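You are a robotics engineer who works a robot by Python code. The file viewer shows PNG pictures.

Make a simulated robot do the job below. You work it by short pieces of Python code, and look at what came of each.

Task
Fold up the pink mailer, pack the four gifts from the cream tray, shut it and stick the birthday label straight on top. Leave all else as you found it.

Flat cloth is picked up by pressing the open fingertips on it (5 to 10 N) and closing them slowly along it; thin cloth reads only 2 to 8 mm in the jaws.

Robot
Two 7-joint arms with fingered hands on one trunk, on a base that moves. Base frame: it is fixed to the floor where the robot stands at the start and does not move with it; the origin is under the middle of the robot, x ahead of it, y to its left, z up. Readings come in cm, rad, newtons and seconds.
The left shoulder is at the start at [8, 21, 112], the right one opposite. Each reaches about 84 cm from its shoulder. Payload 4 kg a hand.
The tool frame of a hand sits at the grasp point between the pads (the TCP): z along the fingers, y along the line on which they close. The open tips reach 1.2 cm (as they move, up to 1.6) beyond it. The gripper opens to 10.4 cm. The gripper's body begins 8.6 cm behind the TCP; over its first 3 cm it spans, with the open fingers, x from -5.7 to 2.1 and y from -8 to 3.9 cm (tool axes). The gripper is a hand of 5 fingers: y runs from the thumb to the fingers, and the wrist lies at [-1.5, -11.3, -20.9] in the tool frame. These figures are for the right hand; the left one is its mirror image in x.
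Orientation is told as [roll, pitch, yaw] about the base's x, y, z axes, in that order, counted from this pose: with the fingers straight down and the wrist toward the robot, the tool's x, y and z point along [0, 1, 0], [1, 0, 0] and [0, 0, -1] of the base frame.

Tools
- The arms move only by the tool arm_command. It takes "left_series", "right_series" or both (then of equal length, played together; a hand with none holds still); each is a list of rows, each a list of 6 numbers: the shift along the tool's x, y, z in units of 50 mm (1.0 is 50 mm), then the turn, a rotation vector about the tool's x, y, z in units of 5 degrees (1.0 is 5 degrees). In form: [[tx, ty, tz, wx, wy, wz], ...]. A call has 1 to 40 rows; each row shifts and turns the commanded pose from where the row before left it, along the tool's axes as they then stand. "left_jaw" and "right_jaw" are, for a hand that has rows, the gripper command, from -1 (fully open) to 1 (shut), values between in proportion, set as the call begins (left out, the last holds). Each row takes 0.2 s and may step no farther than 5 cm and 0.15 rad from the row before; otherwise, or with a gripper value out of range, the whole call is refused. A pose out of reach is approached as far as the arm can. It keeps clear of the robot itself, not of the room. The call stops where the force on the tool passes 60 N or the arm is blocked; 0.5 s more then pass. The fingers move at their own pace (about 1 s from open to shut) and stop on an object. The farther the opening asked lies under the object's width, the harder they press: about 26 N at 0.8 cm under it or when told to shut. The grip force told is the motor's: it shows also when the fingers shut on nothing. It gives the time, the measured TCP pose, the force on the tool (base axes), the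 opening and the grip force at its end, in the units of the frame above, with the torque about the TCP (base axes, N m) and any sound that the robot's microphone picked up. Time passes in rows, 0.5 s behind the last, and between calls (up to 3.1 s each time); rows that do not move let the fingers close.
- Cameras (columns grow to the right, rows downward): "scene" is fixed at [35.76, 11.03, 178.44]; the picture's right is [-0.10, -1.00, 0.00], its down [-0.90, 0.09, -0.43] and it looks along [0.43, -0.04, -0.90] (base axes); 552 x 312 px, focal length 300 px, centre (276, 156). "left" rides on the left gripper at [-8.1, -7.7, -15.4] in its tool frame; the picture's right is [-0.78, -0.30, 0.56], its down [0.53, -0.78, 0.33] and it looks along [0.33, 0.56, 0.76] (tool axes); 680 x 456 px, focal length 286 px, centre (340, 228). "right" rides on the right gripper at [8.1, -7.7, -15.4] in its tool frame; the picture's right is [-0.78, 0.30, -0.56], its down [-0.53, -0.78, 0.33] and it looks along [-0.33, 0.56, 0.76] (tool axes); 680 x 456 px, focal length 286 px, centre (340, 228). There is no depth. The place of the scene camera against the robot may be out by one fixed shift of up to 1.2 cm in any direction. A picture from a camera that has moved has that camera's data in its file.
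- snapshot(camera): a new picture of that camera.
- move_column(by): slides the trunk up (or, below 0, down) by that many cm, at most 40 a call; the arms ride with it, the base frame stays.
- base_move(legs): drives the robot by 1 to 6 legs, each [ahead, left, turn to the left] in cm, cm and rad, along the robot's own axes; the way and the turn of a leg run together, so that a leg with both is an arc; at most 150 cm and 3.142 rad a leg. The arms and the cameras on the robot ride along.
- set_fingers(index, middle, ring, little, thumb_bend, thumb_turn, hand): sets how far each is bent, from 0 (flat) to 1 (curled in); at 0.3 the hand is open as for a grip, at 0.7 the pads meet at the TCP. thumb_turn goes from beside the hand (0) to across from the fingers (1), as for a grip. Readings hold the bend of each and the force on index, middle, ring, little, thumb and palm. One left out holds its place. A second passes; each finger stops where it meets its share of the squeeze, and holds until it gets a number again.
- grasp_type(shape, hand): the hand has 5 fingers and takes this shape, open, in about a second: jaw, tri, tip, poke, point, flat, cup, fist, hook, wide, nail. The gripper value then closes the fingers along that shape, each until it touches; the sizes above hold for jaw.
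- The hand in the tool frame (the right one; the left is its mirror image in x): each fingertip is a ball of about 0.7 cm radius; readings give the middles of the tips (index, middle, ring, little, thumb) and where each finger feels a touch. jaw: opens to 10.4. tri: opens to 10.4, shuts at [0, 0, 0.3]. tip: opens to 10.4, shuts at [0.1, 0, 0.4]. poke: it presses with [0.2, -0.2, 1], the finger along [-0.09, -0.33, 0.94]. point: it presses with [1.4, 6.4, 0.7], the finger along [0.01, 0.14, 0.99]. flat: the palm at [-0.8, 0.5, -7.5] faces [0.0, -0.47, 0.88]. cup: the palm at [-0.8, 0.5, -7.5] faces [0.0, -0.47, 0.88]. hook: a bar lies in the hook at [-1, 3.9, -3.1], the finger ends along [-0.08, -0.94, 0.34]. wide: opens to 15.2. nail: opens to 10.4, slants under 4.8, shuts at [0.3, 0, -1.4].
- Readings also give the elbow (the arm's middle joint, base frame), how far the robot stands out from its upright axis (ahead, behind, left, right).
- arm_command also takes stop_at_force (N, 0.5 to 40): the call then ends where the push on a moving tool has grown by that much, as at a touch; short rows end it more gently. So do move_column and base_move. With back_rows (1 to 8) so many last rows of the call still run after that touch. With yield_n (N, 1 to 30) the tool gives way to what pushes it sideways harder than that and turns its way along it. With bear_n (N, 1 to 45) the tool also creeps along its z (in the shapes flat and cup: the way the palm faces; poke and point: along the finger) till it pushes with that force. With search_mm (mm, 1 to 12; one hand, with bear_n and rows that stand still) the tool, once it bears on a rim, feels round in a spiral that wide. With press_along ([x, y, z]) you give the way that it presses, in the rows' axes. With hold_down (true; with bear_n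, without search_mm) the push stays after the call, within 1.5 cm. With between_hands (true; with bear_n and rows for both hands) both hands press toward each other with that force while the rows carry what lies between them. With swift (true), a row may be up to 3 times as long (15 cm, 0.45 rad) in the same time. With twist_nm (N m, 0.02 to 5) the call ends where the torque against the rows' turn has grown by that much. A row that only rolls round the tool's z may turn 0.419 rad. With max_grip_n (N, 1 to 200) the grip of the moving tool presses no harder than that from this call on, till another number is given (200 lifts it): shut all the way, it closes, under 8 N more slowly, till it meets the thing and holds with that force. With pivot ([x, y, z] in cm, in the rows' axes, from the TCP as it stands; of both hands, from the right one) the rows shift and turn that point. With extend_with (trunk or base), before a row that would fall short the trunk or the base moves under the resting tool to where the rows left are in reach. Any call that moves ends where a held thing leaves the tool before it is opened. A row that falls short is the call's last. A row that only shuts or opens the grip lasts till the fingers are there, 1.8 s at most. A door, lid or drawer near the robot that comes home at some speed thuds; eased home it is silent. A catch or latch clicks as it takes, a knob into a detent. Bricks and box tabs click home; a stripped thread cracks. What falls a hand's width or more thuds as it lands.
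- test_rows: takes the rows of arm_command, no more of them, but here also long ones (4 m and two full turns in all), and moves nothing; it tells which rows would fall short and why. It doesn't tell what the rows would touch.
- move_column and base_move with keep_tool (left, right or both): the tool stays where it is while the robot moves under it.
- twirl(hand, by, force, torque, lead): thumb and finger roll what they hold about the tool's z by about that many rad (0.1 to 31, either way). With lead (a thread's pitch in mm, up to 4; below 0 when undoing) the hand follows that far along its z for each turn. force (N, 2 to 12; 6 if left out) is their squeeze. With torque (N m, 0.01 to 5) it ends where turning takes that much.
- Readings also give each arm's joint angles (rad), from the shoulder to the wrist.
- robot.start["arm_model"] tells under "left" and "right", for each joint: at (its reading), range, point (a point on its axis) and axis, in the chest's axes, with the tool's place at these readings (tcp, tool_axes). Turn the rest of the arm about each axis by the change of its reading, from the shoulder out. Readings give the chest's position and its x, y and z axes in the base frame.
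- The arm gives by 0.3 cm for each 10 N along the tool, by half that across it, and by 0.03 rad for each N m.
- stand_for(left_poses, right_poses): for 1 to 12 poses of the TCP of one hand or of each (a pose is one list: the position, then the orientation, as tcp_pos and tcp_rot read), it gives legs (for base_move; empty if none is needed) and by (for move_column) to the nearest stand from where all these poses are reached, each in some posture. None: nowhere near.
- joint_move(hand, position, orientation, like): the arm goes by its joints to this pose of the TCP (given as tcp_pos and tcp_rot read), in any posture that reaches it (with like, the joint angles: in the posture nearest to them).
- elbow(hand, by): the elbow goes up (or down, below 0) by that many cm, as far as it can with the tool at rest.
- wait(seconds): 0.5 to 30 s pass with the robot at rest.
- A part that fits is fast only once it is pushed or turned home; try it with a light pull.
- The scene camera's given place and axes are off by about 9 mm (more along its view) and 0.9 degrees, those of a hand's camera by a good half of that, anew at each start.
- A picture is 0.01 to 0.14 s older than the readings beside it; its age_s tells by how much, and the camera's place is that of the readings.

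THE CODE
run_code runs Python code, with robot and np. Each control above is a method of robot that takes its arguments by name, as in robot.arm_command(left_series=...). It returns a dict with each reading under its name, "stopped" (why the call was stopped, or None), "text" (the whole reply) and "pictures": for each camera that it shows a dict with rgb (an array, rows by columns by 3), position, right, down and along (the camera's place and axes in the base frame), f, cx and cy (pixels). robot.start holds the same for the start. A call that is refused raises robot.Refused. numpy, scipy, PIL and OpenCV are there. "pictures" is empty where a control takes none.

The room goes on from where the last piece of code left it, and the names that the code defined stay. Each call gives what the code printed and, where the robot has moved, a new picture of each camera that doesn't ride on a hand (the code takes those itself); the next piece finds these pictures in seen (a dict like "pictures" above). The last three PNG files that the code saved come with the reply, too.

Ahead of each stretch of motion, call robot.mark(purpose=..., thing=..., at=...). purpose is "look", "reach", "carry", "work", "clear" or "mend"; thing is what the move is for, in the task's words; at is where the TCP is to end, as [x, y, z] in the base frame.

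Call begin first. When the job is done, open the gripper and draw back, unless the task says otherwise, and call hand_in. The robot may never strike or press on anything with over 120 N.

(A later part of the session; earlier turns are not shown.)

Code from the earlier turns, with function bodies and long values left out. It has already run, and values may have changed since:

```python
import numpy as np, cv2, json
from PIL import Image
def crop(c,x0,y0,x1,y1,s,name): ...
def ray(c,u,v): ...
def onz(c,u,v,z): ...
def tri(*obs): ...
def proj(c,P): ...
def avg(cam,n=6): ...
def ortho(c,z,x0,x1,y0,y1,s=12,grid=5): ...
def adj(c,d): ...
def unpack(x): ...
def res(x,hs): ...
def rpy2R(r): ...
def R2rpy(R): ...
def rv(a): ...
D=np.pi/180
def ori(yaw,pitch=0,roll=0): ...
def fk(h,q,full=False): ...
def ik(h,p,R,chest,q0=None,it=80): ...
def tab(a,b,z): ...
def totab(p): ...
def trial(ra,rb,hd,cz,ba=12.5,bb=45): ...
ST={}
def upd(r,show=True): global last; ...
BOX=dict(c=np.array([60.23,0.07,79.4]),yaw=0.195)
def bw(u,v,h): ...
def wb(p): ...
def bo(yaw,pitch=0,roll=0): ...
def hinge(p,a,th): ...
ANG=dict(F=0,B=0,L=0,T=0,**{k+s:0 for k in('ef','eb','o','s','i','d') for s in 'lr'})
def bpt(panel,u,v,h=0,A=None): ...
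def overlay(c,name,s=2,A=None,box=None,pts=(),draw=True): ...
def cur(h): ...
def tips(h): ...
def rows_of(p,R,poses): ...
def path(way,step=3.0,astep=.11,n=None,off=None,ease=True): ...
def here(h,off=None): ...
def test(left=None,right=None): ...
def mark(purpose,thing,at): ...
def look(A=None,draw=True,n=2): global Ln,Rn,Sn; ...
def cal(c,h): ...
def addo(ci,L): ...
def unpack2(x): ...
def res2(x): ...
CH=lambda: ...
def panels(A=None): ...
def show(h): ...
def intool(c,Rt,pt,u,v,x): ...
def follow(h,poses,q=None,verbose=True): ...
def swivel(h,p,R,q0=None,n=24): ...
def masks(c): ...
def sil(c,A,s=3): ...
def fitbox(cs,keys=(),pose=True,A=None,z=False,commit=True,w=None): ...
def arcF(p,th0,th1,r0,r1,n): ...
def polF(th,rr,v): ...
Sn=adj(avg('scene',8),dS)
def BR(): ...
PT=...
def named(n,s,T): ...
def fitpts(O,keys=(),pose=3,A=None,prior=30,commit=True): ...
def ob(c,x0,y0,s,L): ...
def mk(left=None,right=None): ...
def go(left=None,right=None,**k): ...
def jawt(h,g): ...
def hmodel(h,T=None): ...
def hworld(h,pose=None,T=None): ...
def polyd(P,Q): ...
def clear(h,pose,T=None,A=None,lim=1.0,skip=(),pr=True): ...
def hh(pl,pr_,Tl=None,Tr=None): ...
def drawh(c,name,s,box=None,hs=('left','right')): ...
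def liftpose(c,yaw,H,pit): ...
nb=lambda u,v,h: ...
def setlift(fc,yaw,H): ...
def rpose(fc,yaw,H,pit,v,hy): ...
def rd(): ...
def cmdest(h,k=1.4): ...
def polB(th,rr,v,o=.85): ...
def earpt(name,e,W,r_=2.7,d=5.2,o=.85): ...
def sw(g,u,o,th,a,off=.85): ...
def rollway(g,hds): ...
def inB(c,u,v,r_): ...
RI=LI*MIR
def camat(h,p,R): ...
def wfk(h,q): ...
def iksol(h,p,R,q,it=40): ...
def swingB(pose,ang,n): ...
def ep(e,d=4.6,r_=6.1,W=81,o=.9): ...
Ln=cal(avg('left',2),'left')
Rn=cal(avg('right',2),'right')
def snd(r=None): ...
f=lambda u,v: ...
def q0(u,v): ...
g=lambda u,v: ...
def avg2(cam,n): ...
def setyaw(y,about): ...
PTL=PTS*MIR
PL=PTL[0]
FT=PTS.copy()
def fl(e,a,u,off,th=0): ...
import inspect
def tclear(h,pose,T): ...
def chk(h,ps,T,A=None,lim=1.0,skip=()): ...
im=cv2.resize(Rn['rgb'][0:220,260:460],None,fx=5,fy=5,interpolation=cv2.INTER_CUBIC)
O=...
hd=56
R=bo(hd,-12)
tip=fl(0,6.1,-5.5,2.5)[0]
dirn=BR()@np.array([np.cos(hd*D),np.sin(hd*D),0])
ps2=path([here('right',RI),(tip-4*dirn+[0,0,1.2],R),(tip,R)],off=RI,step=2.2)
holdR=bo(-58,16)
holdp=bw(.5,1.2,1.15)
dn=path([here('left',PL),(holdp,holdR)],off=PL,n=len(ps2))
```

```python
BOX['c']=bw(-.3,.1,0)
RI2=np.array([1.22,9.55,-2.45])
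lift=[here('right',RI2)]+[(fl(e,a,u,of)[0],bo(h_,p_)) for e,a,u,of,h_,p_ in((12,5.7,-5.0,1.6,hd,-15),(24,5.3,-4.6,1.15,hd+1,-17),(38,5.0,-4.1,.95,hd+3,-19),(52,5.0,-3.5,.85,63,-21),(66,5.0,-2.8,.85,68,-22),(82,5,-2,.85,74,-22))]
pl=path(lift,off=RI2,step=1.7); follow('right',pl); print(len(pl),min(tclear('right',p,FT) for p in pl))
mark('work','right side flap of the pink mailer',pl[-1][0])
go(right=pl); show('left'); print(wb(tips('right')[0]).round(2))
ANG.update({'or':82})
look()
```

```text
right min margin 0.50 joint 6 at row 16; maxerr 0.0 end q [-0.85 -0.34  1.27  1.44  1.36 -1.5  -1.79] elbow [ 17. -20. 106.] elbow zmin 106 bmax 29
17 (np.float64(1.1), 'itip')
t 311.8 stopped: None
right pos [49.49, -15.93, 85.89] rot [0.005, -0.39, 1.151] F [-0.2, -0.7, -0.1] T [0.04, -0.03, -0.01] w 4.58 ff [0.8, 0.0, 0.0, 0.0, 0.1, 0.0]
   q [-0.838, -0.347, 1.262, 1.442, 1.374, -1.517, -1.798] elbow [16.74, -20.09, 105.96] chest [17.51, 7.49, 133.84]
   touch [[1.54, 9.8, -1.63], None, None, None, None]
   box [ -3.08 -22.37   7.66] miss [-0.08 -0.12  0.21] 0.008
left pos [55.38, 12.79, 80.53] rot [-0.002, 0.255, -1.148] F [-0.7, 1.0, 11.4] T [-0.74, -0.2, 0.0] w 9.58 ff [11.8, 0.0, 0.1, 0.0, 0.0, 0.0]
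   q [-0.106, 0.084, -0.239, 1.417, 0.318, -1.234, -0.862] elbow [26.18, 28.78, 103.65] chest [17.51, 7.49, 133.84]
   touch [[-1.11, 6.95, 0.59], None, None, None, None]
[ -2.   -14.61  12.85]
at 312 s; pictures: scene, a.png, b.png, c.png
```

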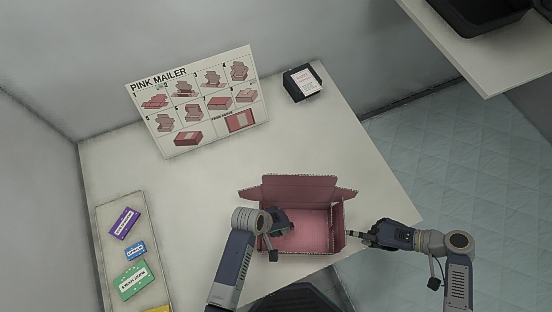

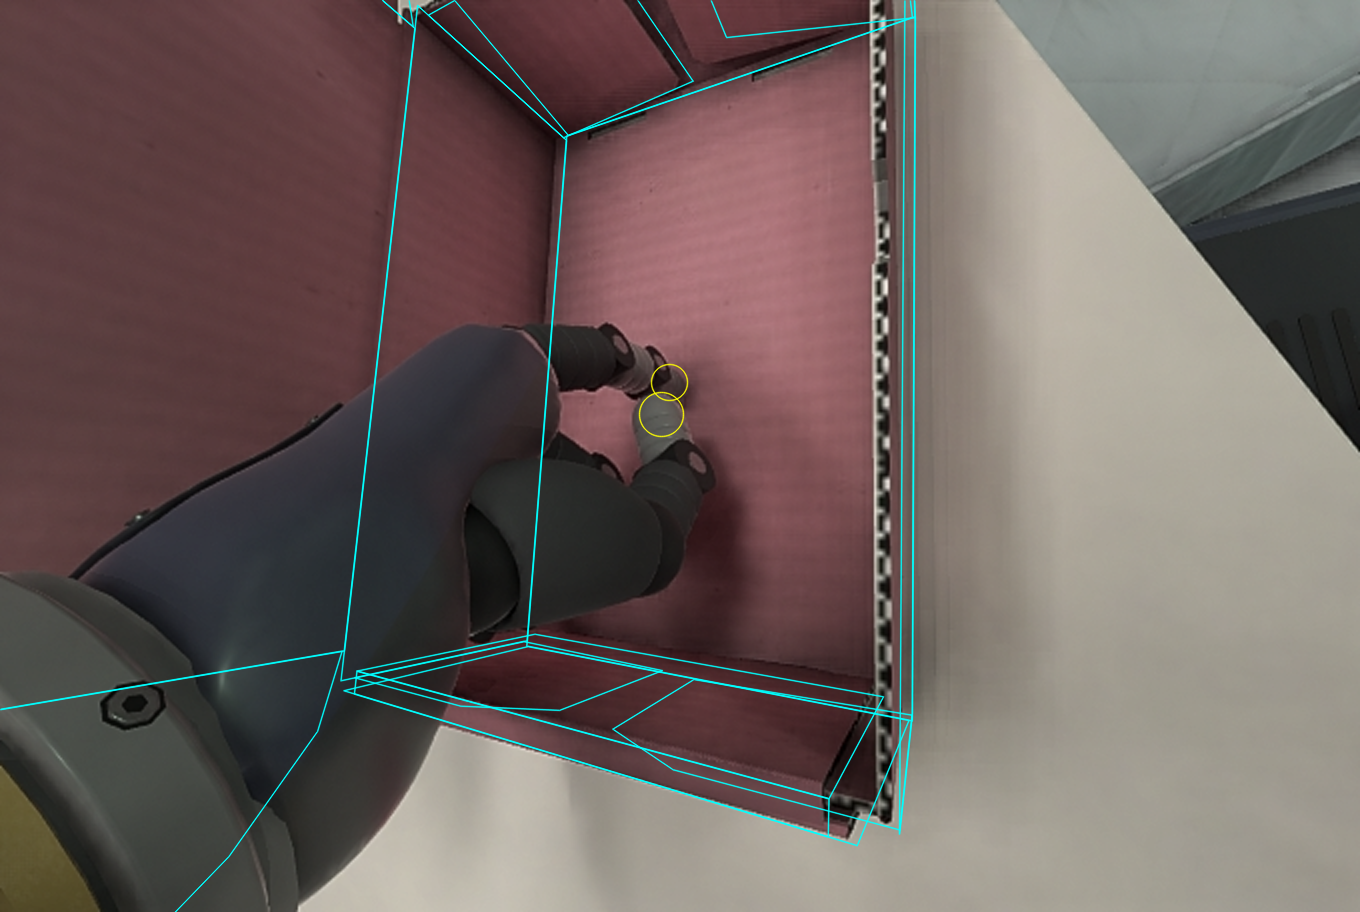

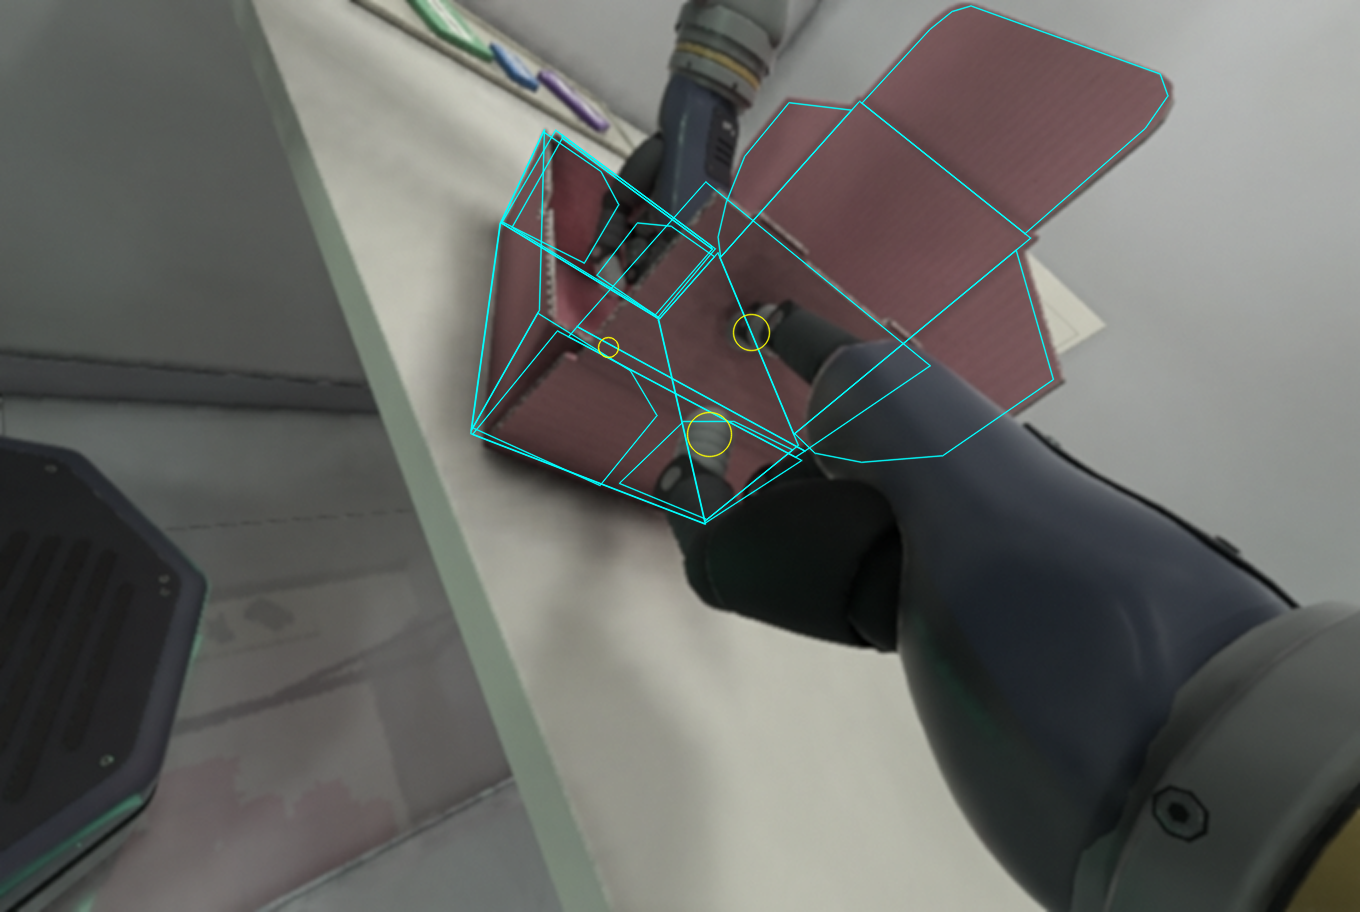

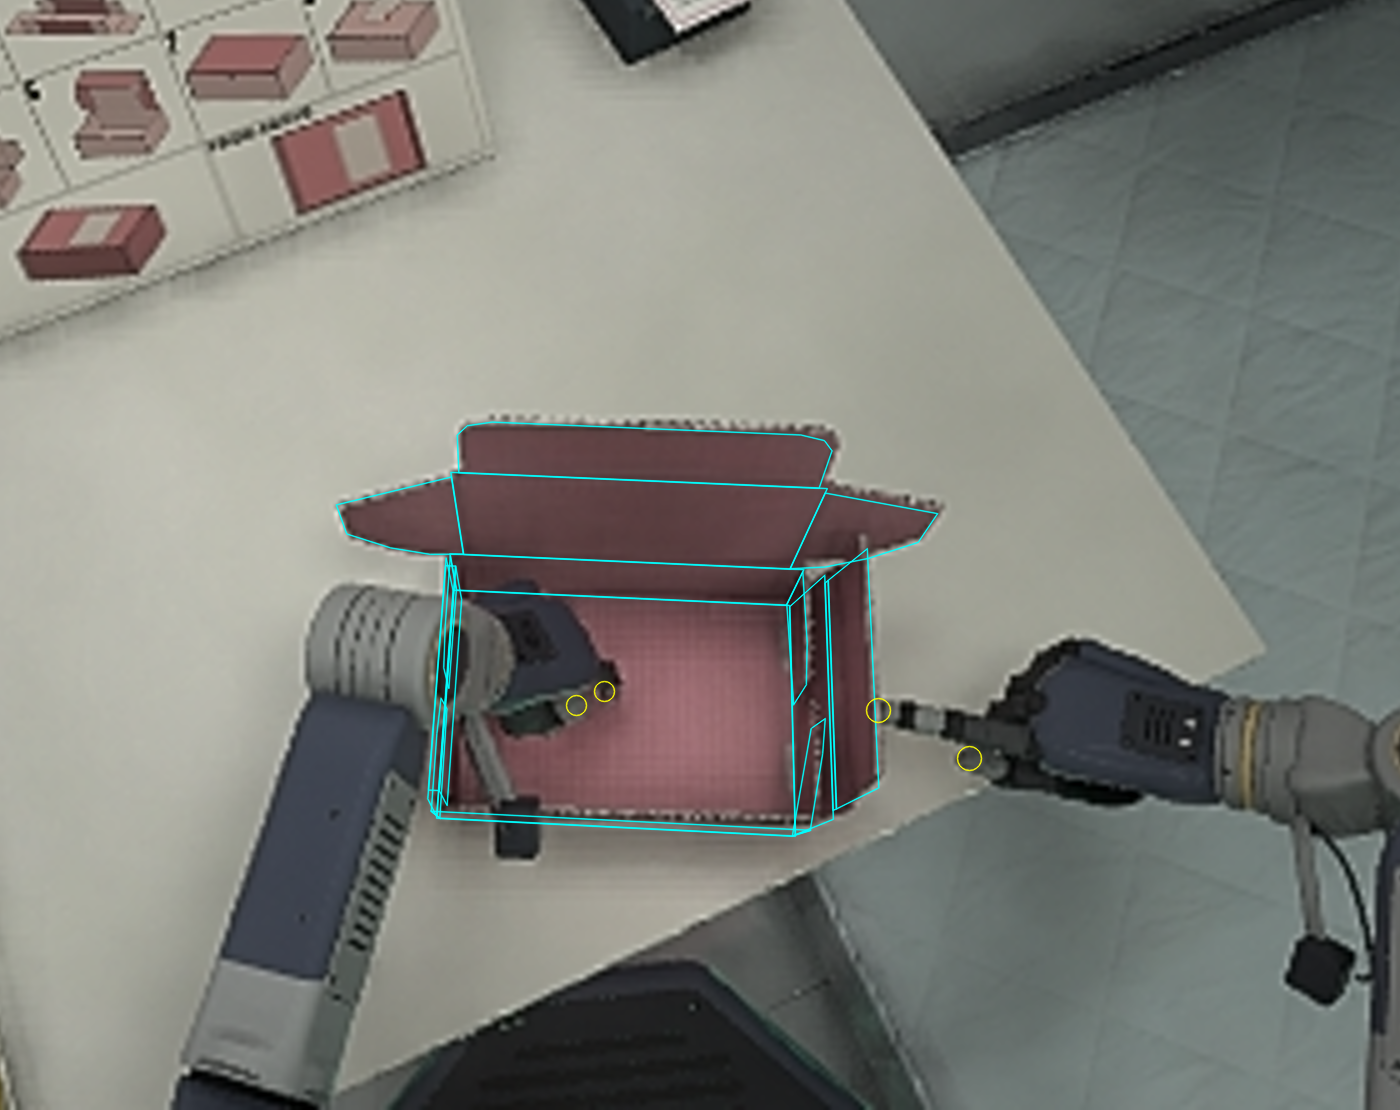

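```python
mark('work','right side flap of the pink mailer',cur('right')[0])
upd(robot.grasp_type(shape='jaw',hand='right')); show('right'); show('left')
look(draw=False)
```

```text
t 312.7 stopped: None
right pos [49.45, -15.96, 85.87] rot [0.003, -0.388, 1.151] F [-0.6, -0.8, -0.2] T [-0.06, -0.06, 0.03] w 9.17 ff [0.6, 0.1, 0.0, 0.0, 0.1, 0.0]
   q [-0.836, -0.347, 1.26, 1.442, 1.374, -1.515, -1.798] elbow [16.74, -20.09, 105.96] chest [17.47, 7.49, 133.85]
   touch [[1.13, 6.39, 0.84], None, None, None, None]
left pos [55.36, 12.77, 80.56] rot [-0.002, 0.255, -1.148] F [-0.3, -0.2, 12.3] T [-0.71, -0.2, -0.02] w 0.01 ff [11.7, 0.0, 0.0, 0.1, 0.1, 0.0]
   q [-0.108, 0.084, -0.239, 1.417, 0.318, -1.236, -0.862] elbow [26.18, 28.78, 103.65] chest [17.47, 7.49, 133.85]
   touch [[-1.03, 7.06, 0.47], None, None, None, None]
at 314 s; pictures: scene, a.png, b.png, c.png
```

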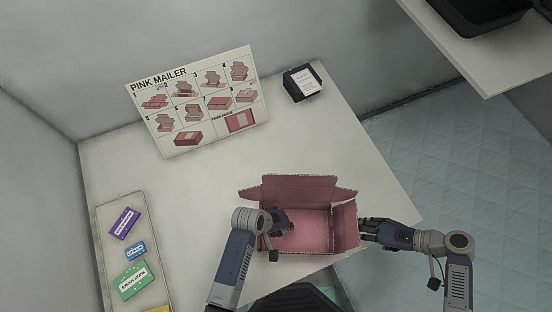

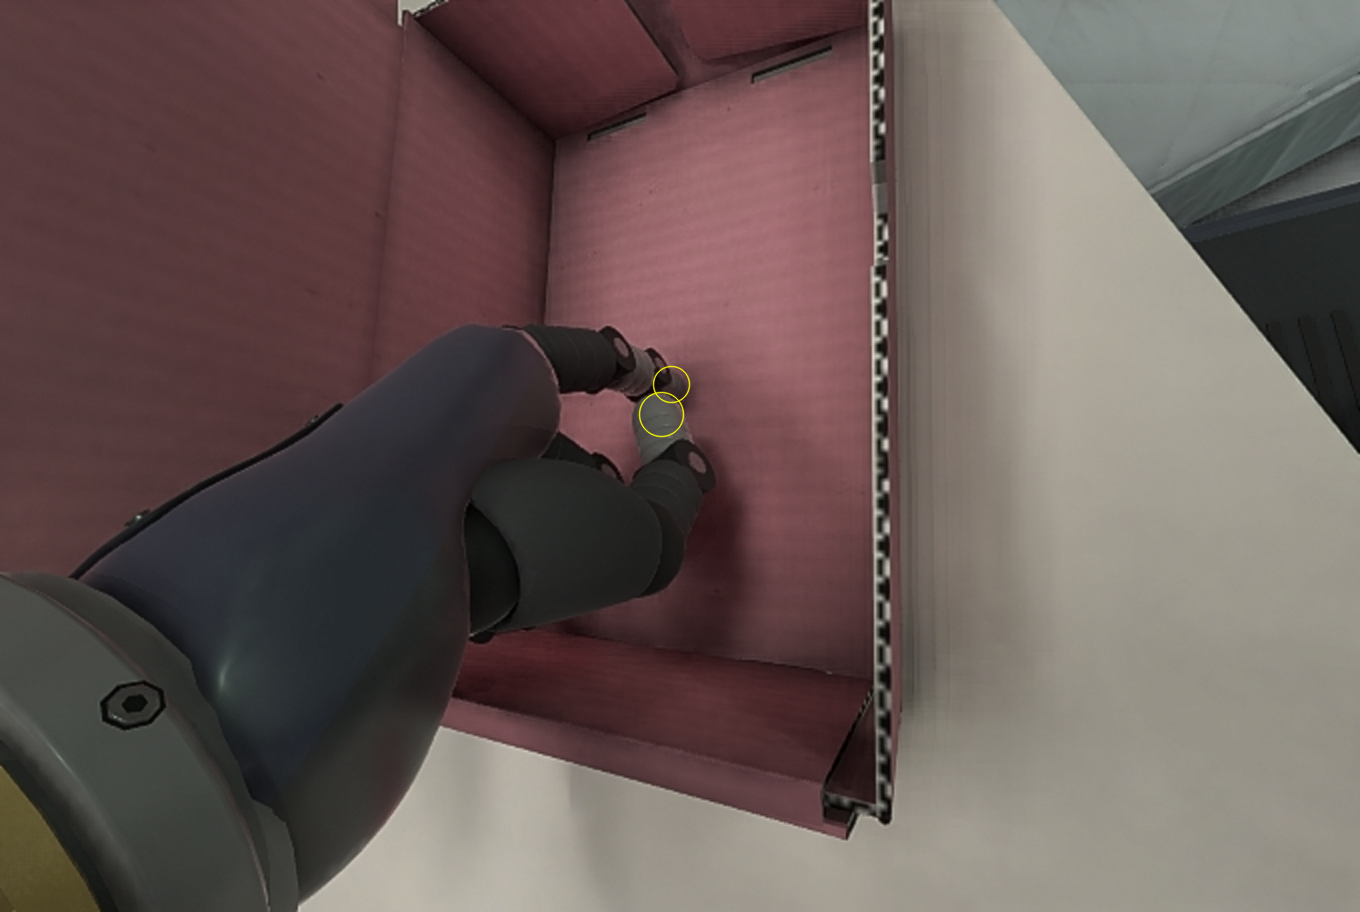

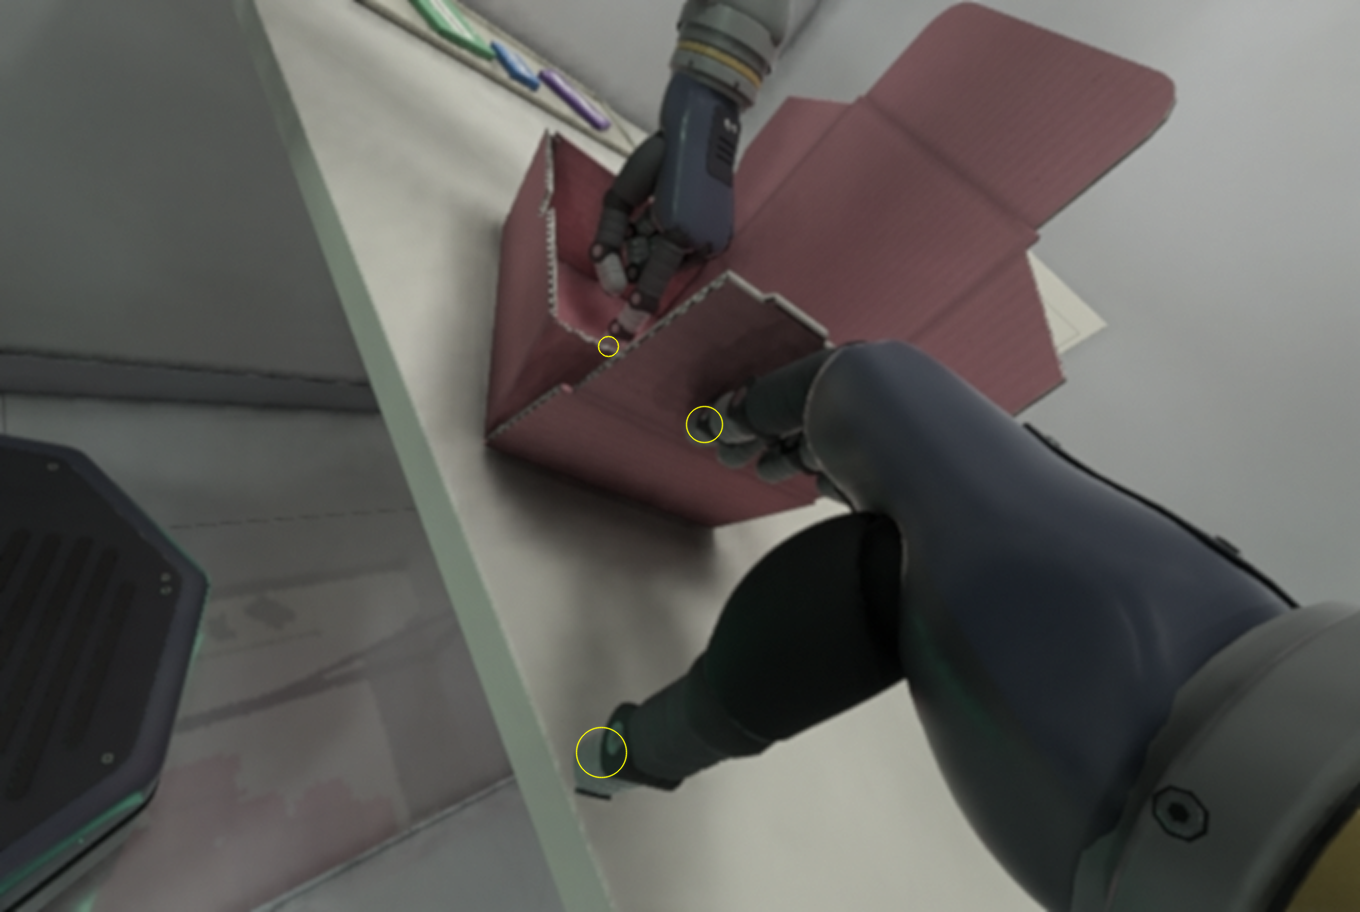

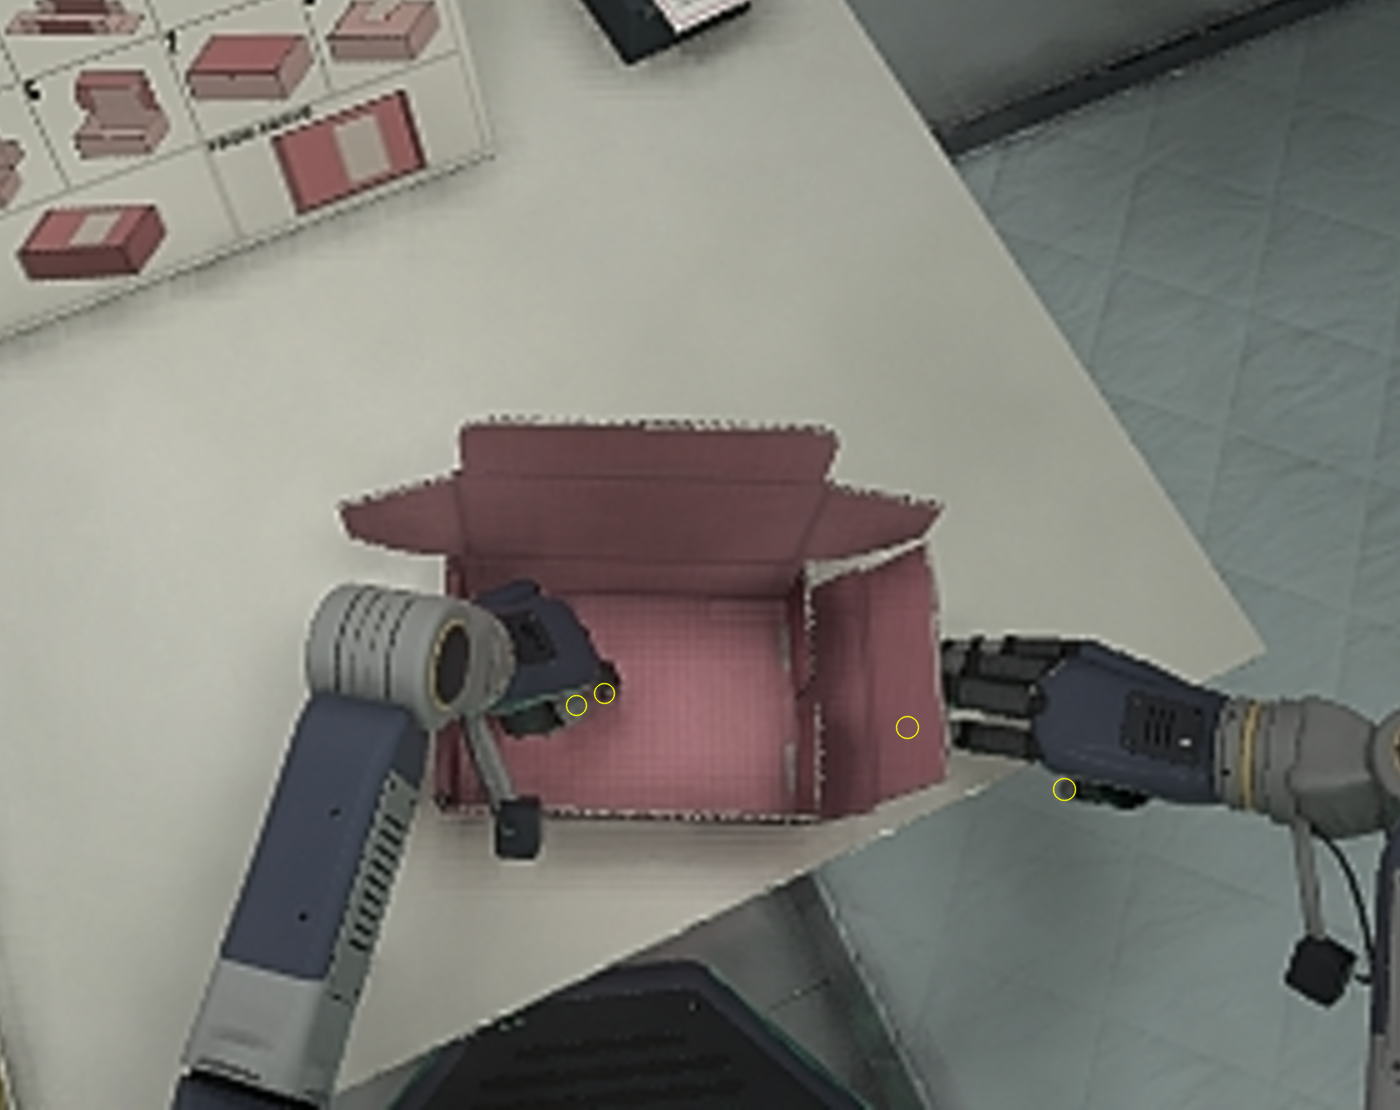

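```python
O=ob(Ln,0,0,2,[('slb',-1,617,126),('slf',-1,792,64),('sb',-1,555,139),('notch',-1,404,20),('fw',1,887,821),('tf',1,848,838),('fn',1,880,266)])+ob(Rn,0,0,2,[('tf',-1,561,387),('if',-1,730,271),('sf',-1,486,441),('sb',-1,715,527),('fw',-1,553,314),('fw',1,548,130),('dA',-1,1066,380),('tuck',-1,1040,236),('dA',1,790,97),('tuck',1,863,96)])+ob(Sn,170,90,5,[('dA',1,340,506),('dA',-1,942,506),('fw',-1,818,820),('fw',1,440,808),('if',-1,948,778),('ib',-1,927,546),('slf',-1,791,770),('slb',-1,787,648),('notch',-1,806,563),('notch',1,457,557)])
fitpts(O,keys=('F','B','or','ir','L'))
look()
```

```text
rms cm 0.22 c [56.01  5.38 78.23] yaw -0.122 tilt deg [0. 0.] {'F': '85+-1', 'B': '90+-1', 'or': '66+-2', 'ir': '6+-4', 'L': '-1+-2'}
  worst [('notch', -1, np.float64(0.72)), ('notch', 1, np.float64(0.59)), ('tf', 1, np.float64(0.52)), ('tuck', -1, np.float64(0.49))]
at 316 s; pictures: a.png, b.png, c.png
```

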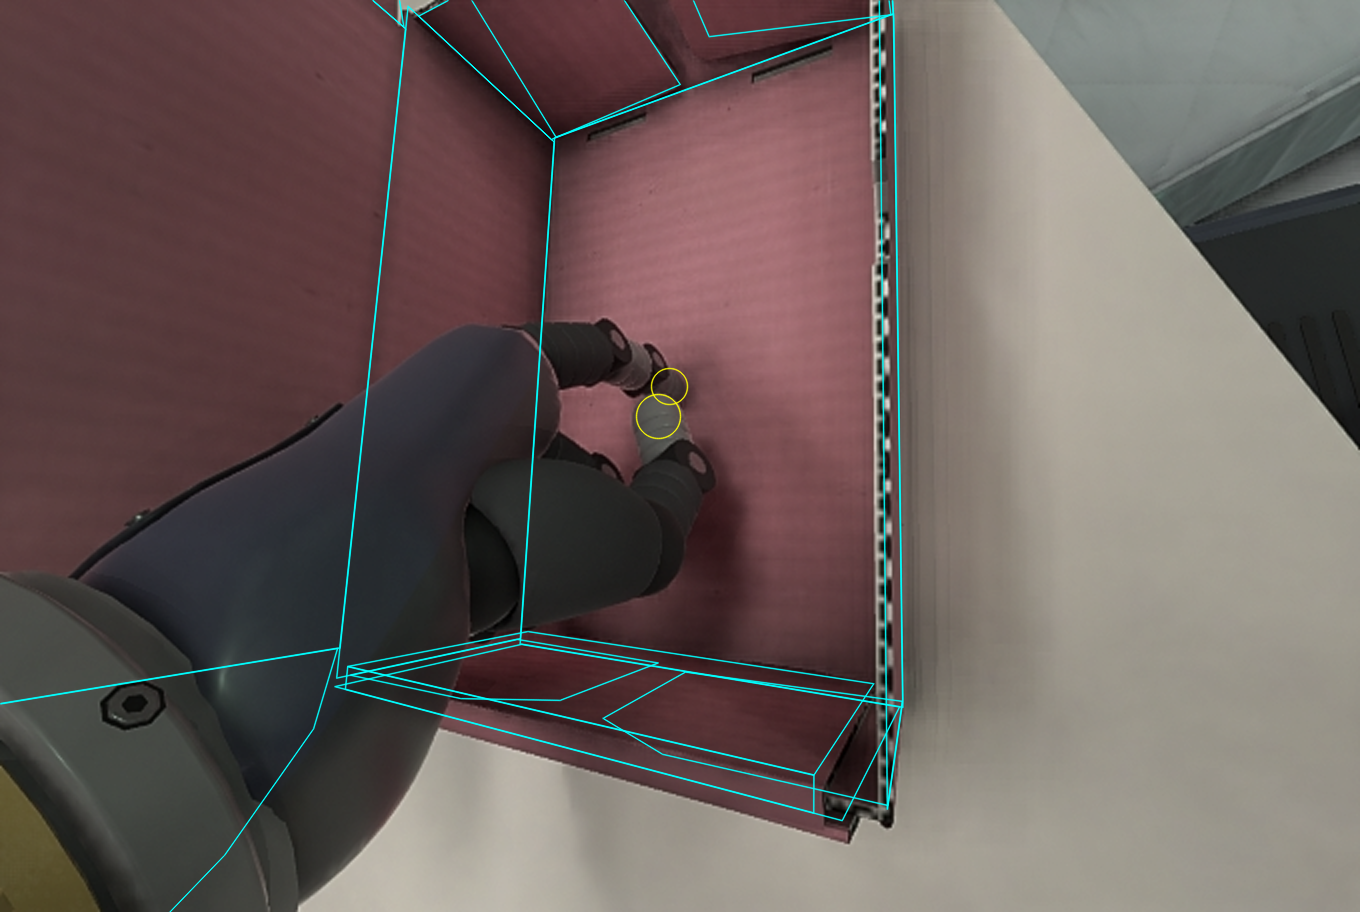

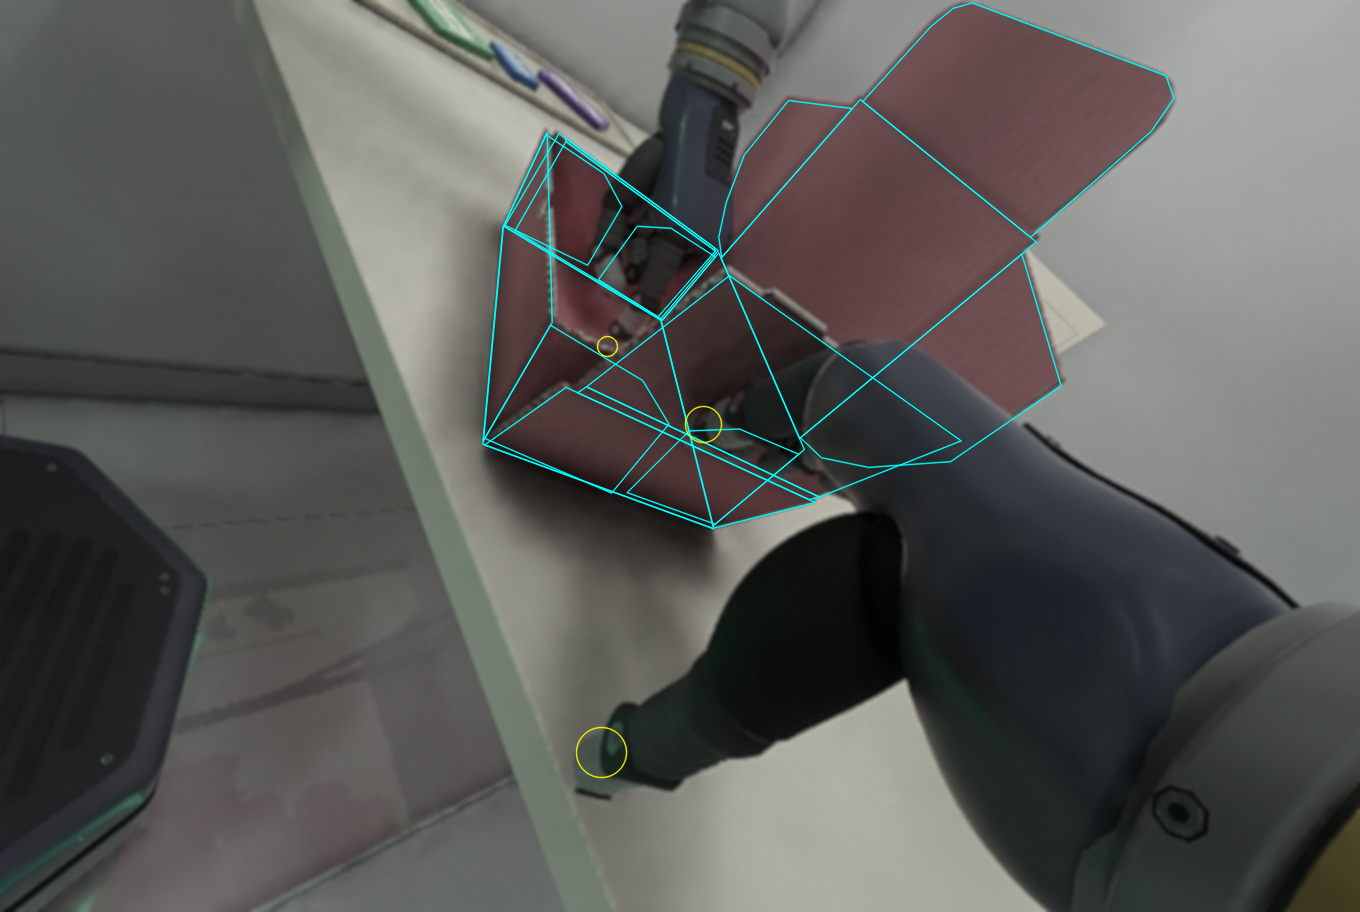

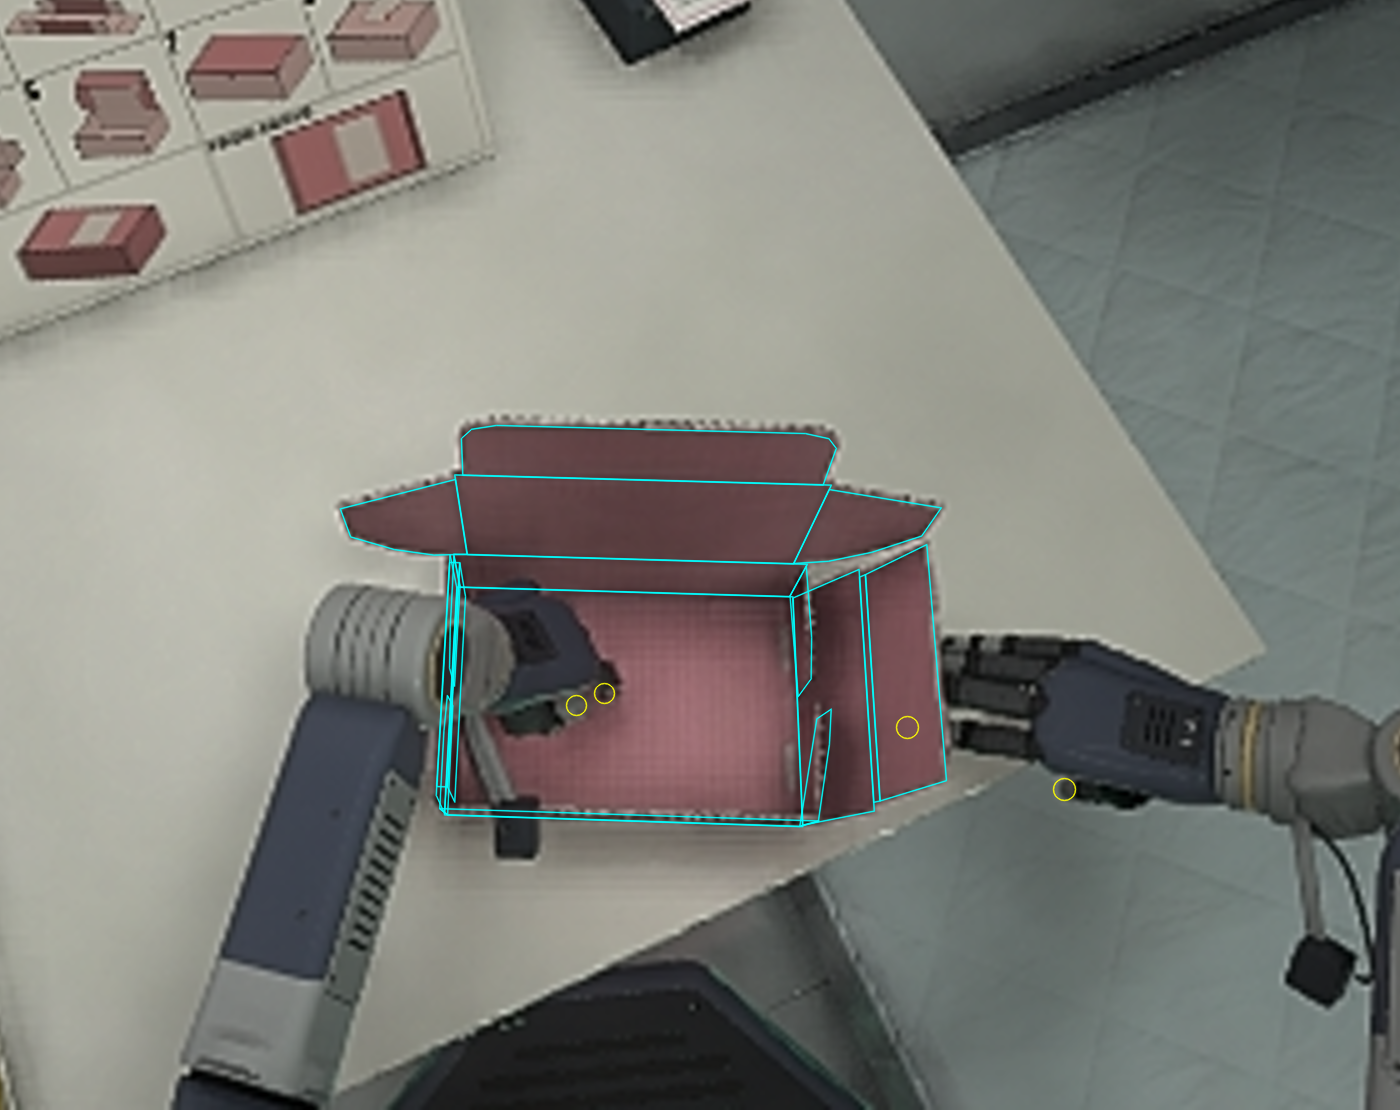

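```python
ANG.update(efr=86,ebr=89,F=85.5,B=89.5,L=0)
MR=np.array([-.25,3.3,.35]); JR=jawt('right',0)
rw=rollway(-1,[74]*3+[78,83,88,91,92])[3:]
for a,b,A in rw:
    pose=(a-b@MR,b); print(A,'tip',wb(a).round(1),'tcp',wb(pose[0]).round(1),'thumb',wb(pose[0]+b@JR[4]).round(1),clear('right',pose,JR,A,.8,(),False),hh(cur('left'),pose,None,JR))
s0=here('right',MR); print(wb(s0[0]).round(1))
pr_=path([s0]+[(a,b) for a,b,_ in rw],off=MR,step=1.3); print(len(pr_)); o=follow('right',pr_)
pin=(bw(-.6,-11.25,2.5),bo(92,0)); follow('right',path([pr_[-1],pin]),o[-1][3]); clear('right',pin,jawt('right',.75),dict(ANG,**{'or':90,'sr':90,'ir':90}))
```

```text
{'or': 80, 'sr': 5.0, 'ir': 5.0} tip [ -1.  -14.   13.7] tcp [ -1.9 -17.   12.7] thumb [ -2.5 -19.9  11. ] [('ir', 'if', np.float64(-0.0))] (np.float64(15.6), 'if', 'itip')
{'or': 91, 'sr': 11.0, 'ir': 11.0} tip [ -1.  -10.   13.9] tcp [ -1.6 -13.1  13. ] thumb [ -2.  -16.1  11.5] [('ir', 'itip', np.float64(0.1))] (np.float64(12.1), 'if', 'mtip')
{'or': 91, 'sr': 27.5, 'ir': 27.5} tip [-1.  -7.1 12.2] tcp [ -1.4 -10.4  11.7] thumb [ -1.5 -13.6  10.6] [('ir', 'mtip', np.float64(0.1))] (np.float64(8.7), 'if', 'mtip')
{'or': 91, 'sr': 46.0, 'ir': 46.0} tip [-1.  -5.9  8.9] tcp [-1.2 -9.2  8.7] thumb [ -1.1 -12.5   7.9] [('or', 'ttip', np.float64(0.4)), ('sr', 'ttip', np.float64(0.4)), ('ir', 'mtip', np.float64(0.1))] (np.float64(6.2), 'if', 'mf')
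{'or': 90, 'sr': 65.0, 'ir': 65.0} tip [-1.  -6.7  5.7] tcp [ -1.1 -10.1   5.6] thumb [ -1.  -13.4   4.9] [('ir', 'itip', np.float64(0.1))] (np.float64(6.0), 'if', 'mf')
[ -2.7 -19.    8.6]
21
right min margin 0.19 joint 1 at row 20; maxerr 0.0 end q [-1.68 -0.22  1.61  1.44  1.02 -1.4  -1.57] elbow [ 24. -20. 105.] elbow zmin 104 bmax 27
right min margin 0.08 joint 1 at row 2; maxerr 0.0 end q [-1.79 -0.26  1.62  1.38  0.92 -1.31 -1.51] elbow [ 25. -21. 105.] elbow zmin 105 bmax 24
right [('efr', 'ttip', np.float64(0.2)), ('ebr', 'mtip', np.float64(0.9)), ('or', 'ttip', np.float64(0.4)), ('ir', 'itip', np.float64(0.3))]
at 316 s; pictures: none, as the robot has not moved
```

```python
test(right=pr_+path([pr_[-1],pin],step=1.5))
mark('work','right side wall of the pink mailer',pr_[-1][0])
go(right=pr_,right_jaw=0.0,stop_at_force=9); show('left'); snd(); print(wb(tips('right')[0]).round(2),wb(tips('right')[4]).round(2))
ANG.update({'or':90,'sr':65,'ir':65})
look()
```

```text
every row is in reach
right fingertips at the last pose, as now bent (base frame): [[54.0, 0.0, 80.3], [55.7, 0.3, 80.3], [57.3, 0.1, 80.6], [58.9, -0.3, 82.6], [53.6, -11.4, 80.5]]
t 327.2 stopped: None
right pos [53.66, -4.33, 83.9] rot [-0.001, -0.141, 1.486] F [0.0, 2.0, 2.0] T [0.07, 0.0, 0.0] w 5.29 ff [0.4, 2.2, 0.1, 0.0, 0.1, 0.0]
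   q [-1.637, -0.195, 1.604, 1.457, 0.988, -1.428, -1.578] elbow [24.07, -19.2, 104.1] chest [17.59, 7.49, 133.86]
   touch [[0.56, 2.97, 0.76], [-0.93, 3.3, 1.18], None, None, None]
   box [-1.14 -9.93  5.67] miss [0.01 0.13 0.04] 0.003
left pos [55.38, 12.77, 80.52] rot [-0.003, 0.249, -1.15] F [-0.4, -0.5, 13.6] T [-0.85, -0.19, -0.03] w 0.01 ff [12.6, 0.0, 0.0, 0.0, 0.0, 0.0]
   q [-0.106, 0.082, -0.239, 1.421, 0.321, -1.234, -0.867] elbow [25.99, 28.93, 103.95] chest [17.59, 7.49, 133.86]
   touch [[-1.08, 6.95, 0.49], None, None, None, None]
  SOUND: []
[-1.9  -6.6   5.72] [ -1.06 -13.3    4.92]
at 327 s; pictures: scene, a.png, b.png, c.png
```

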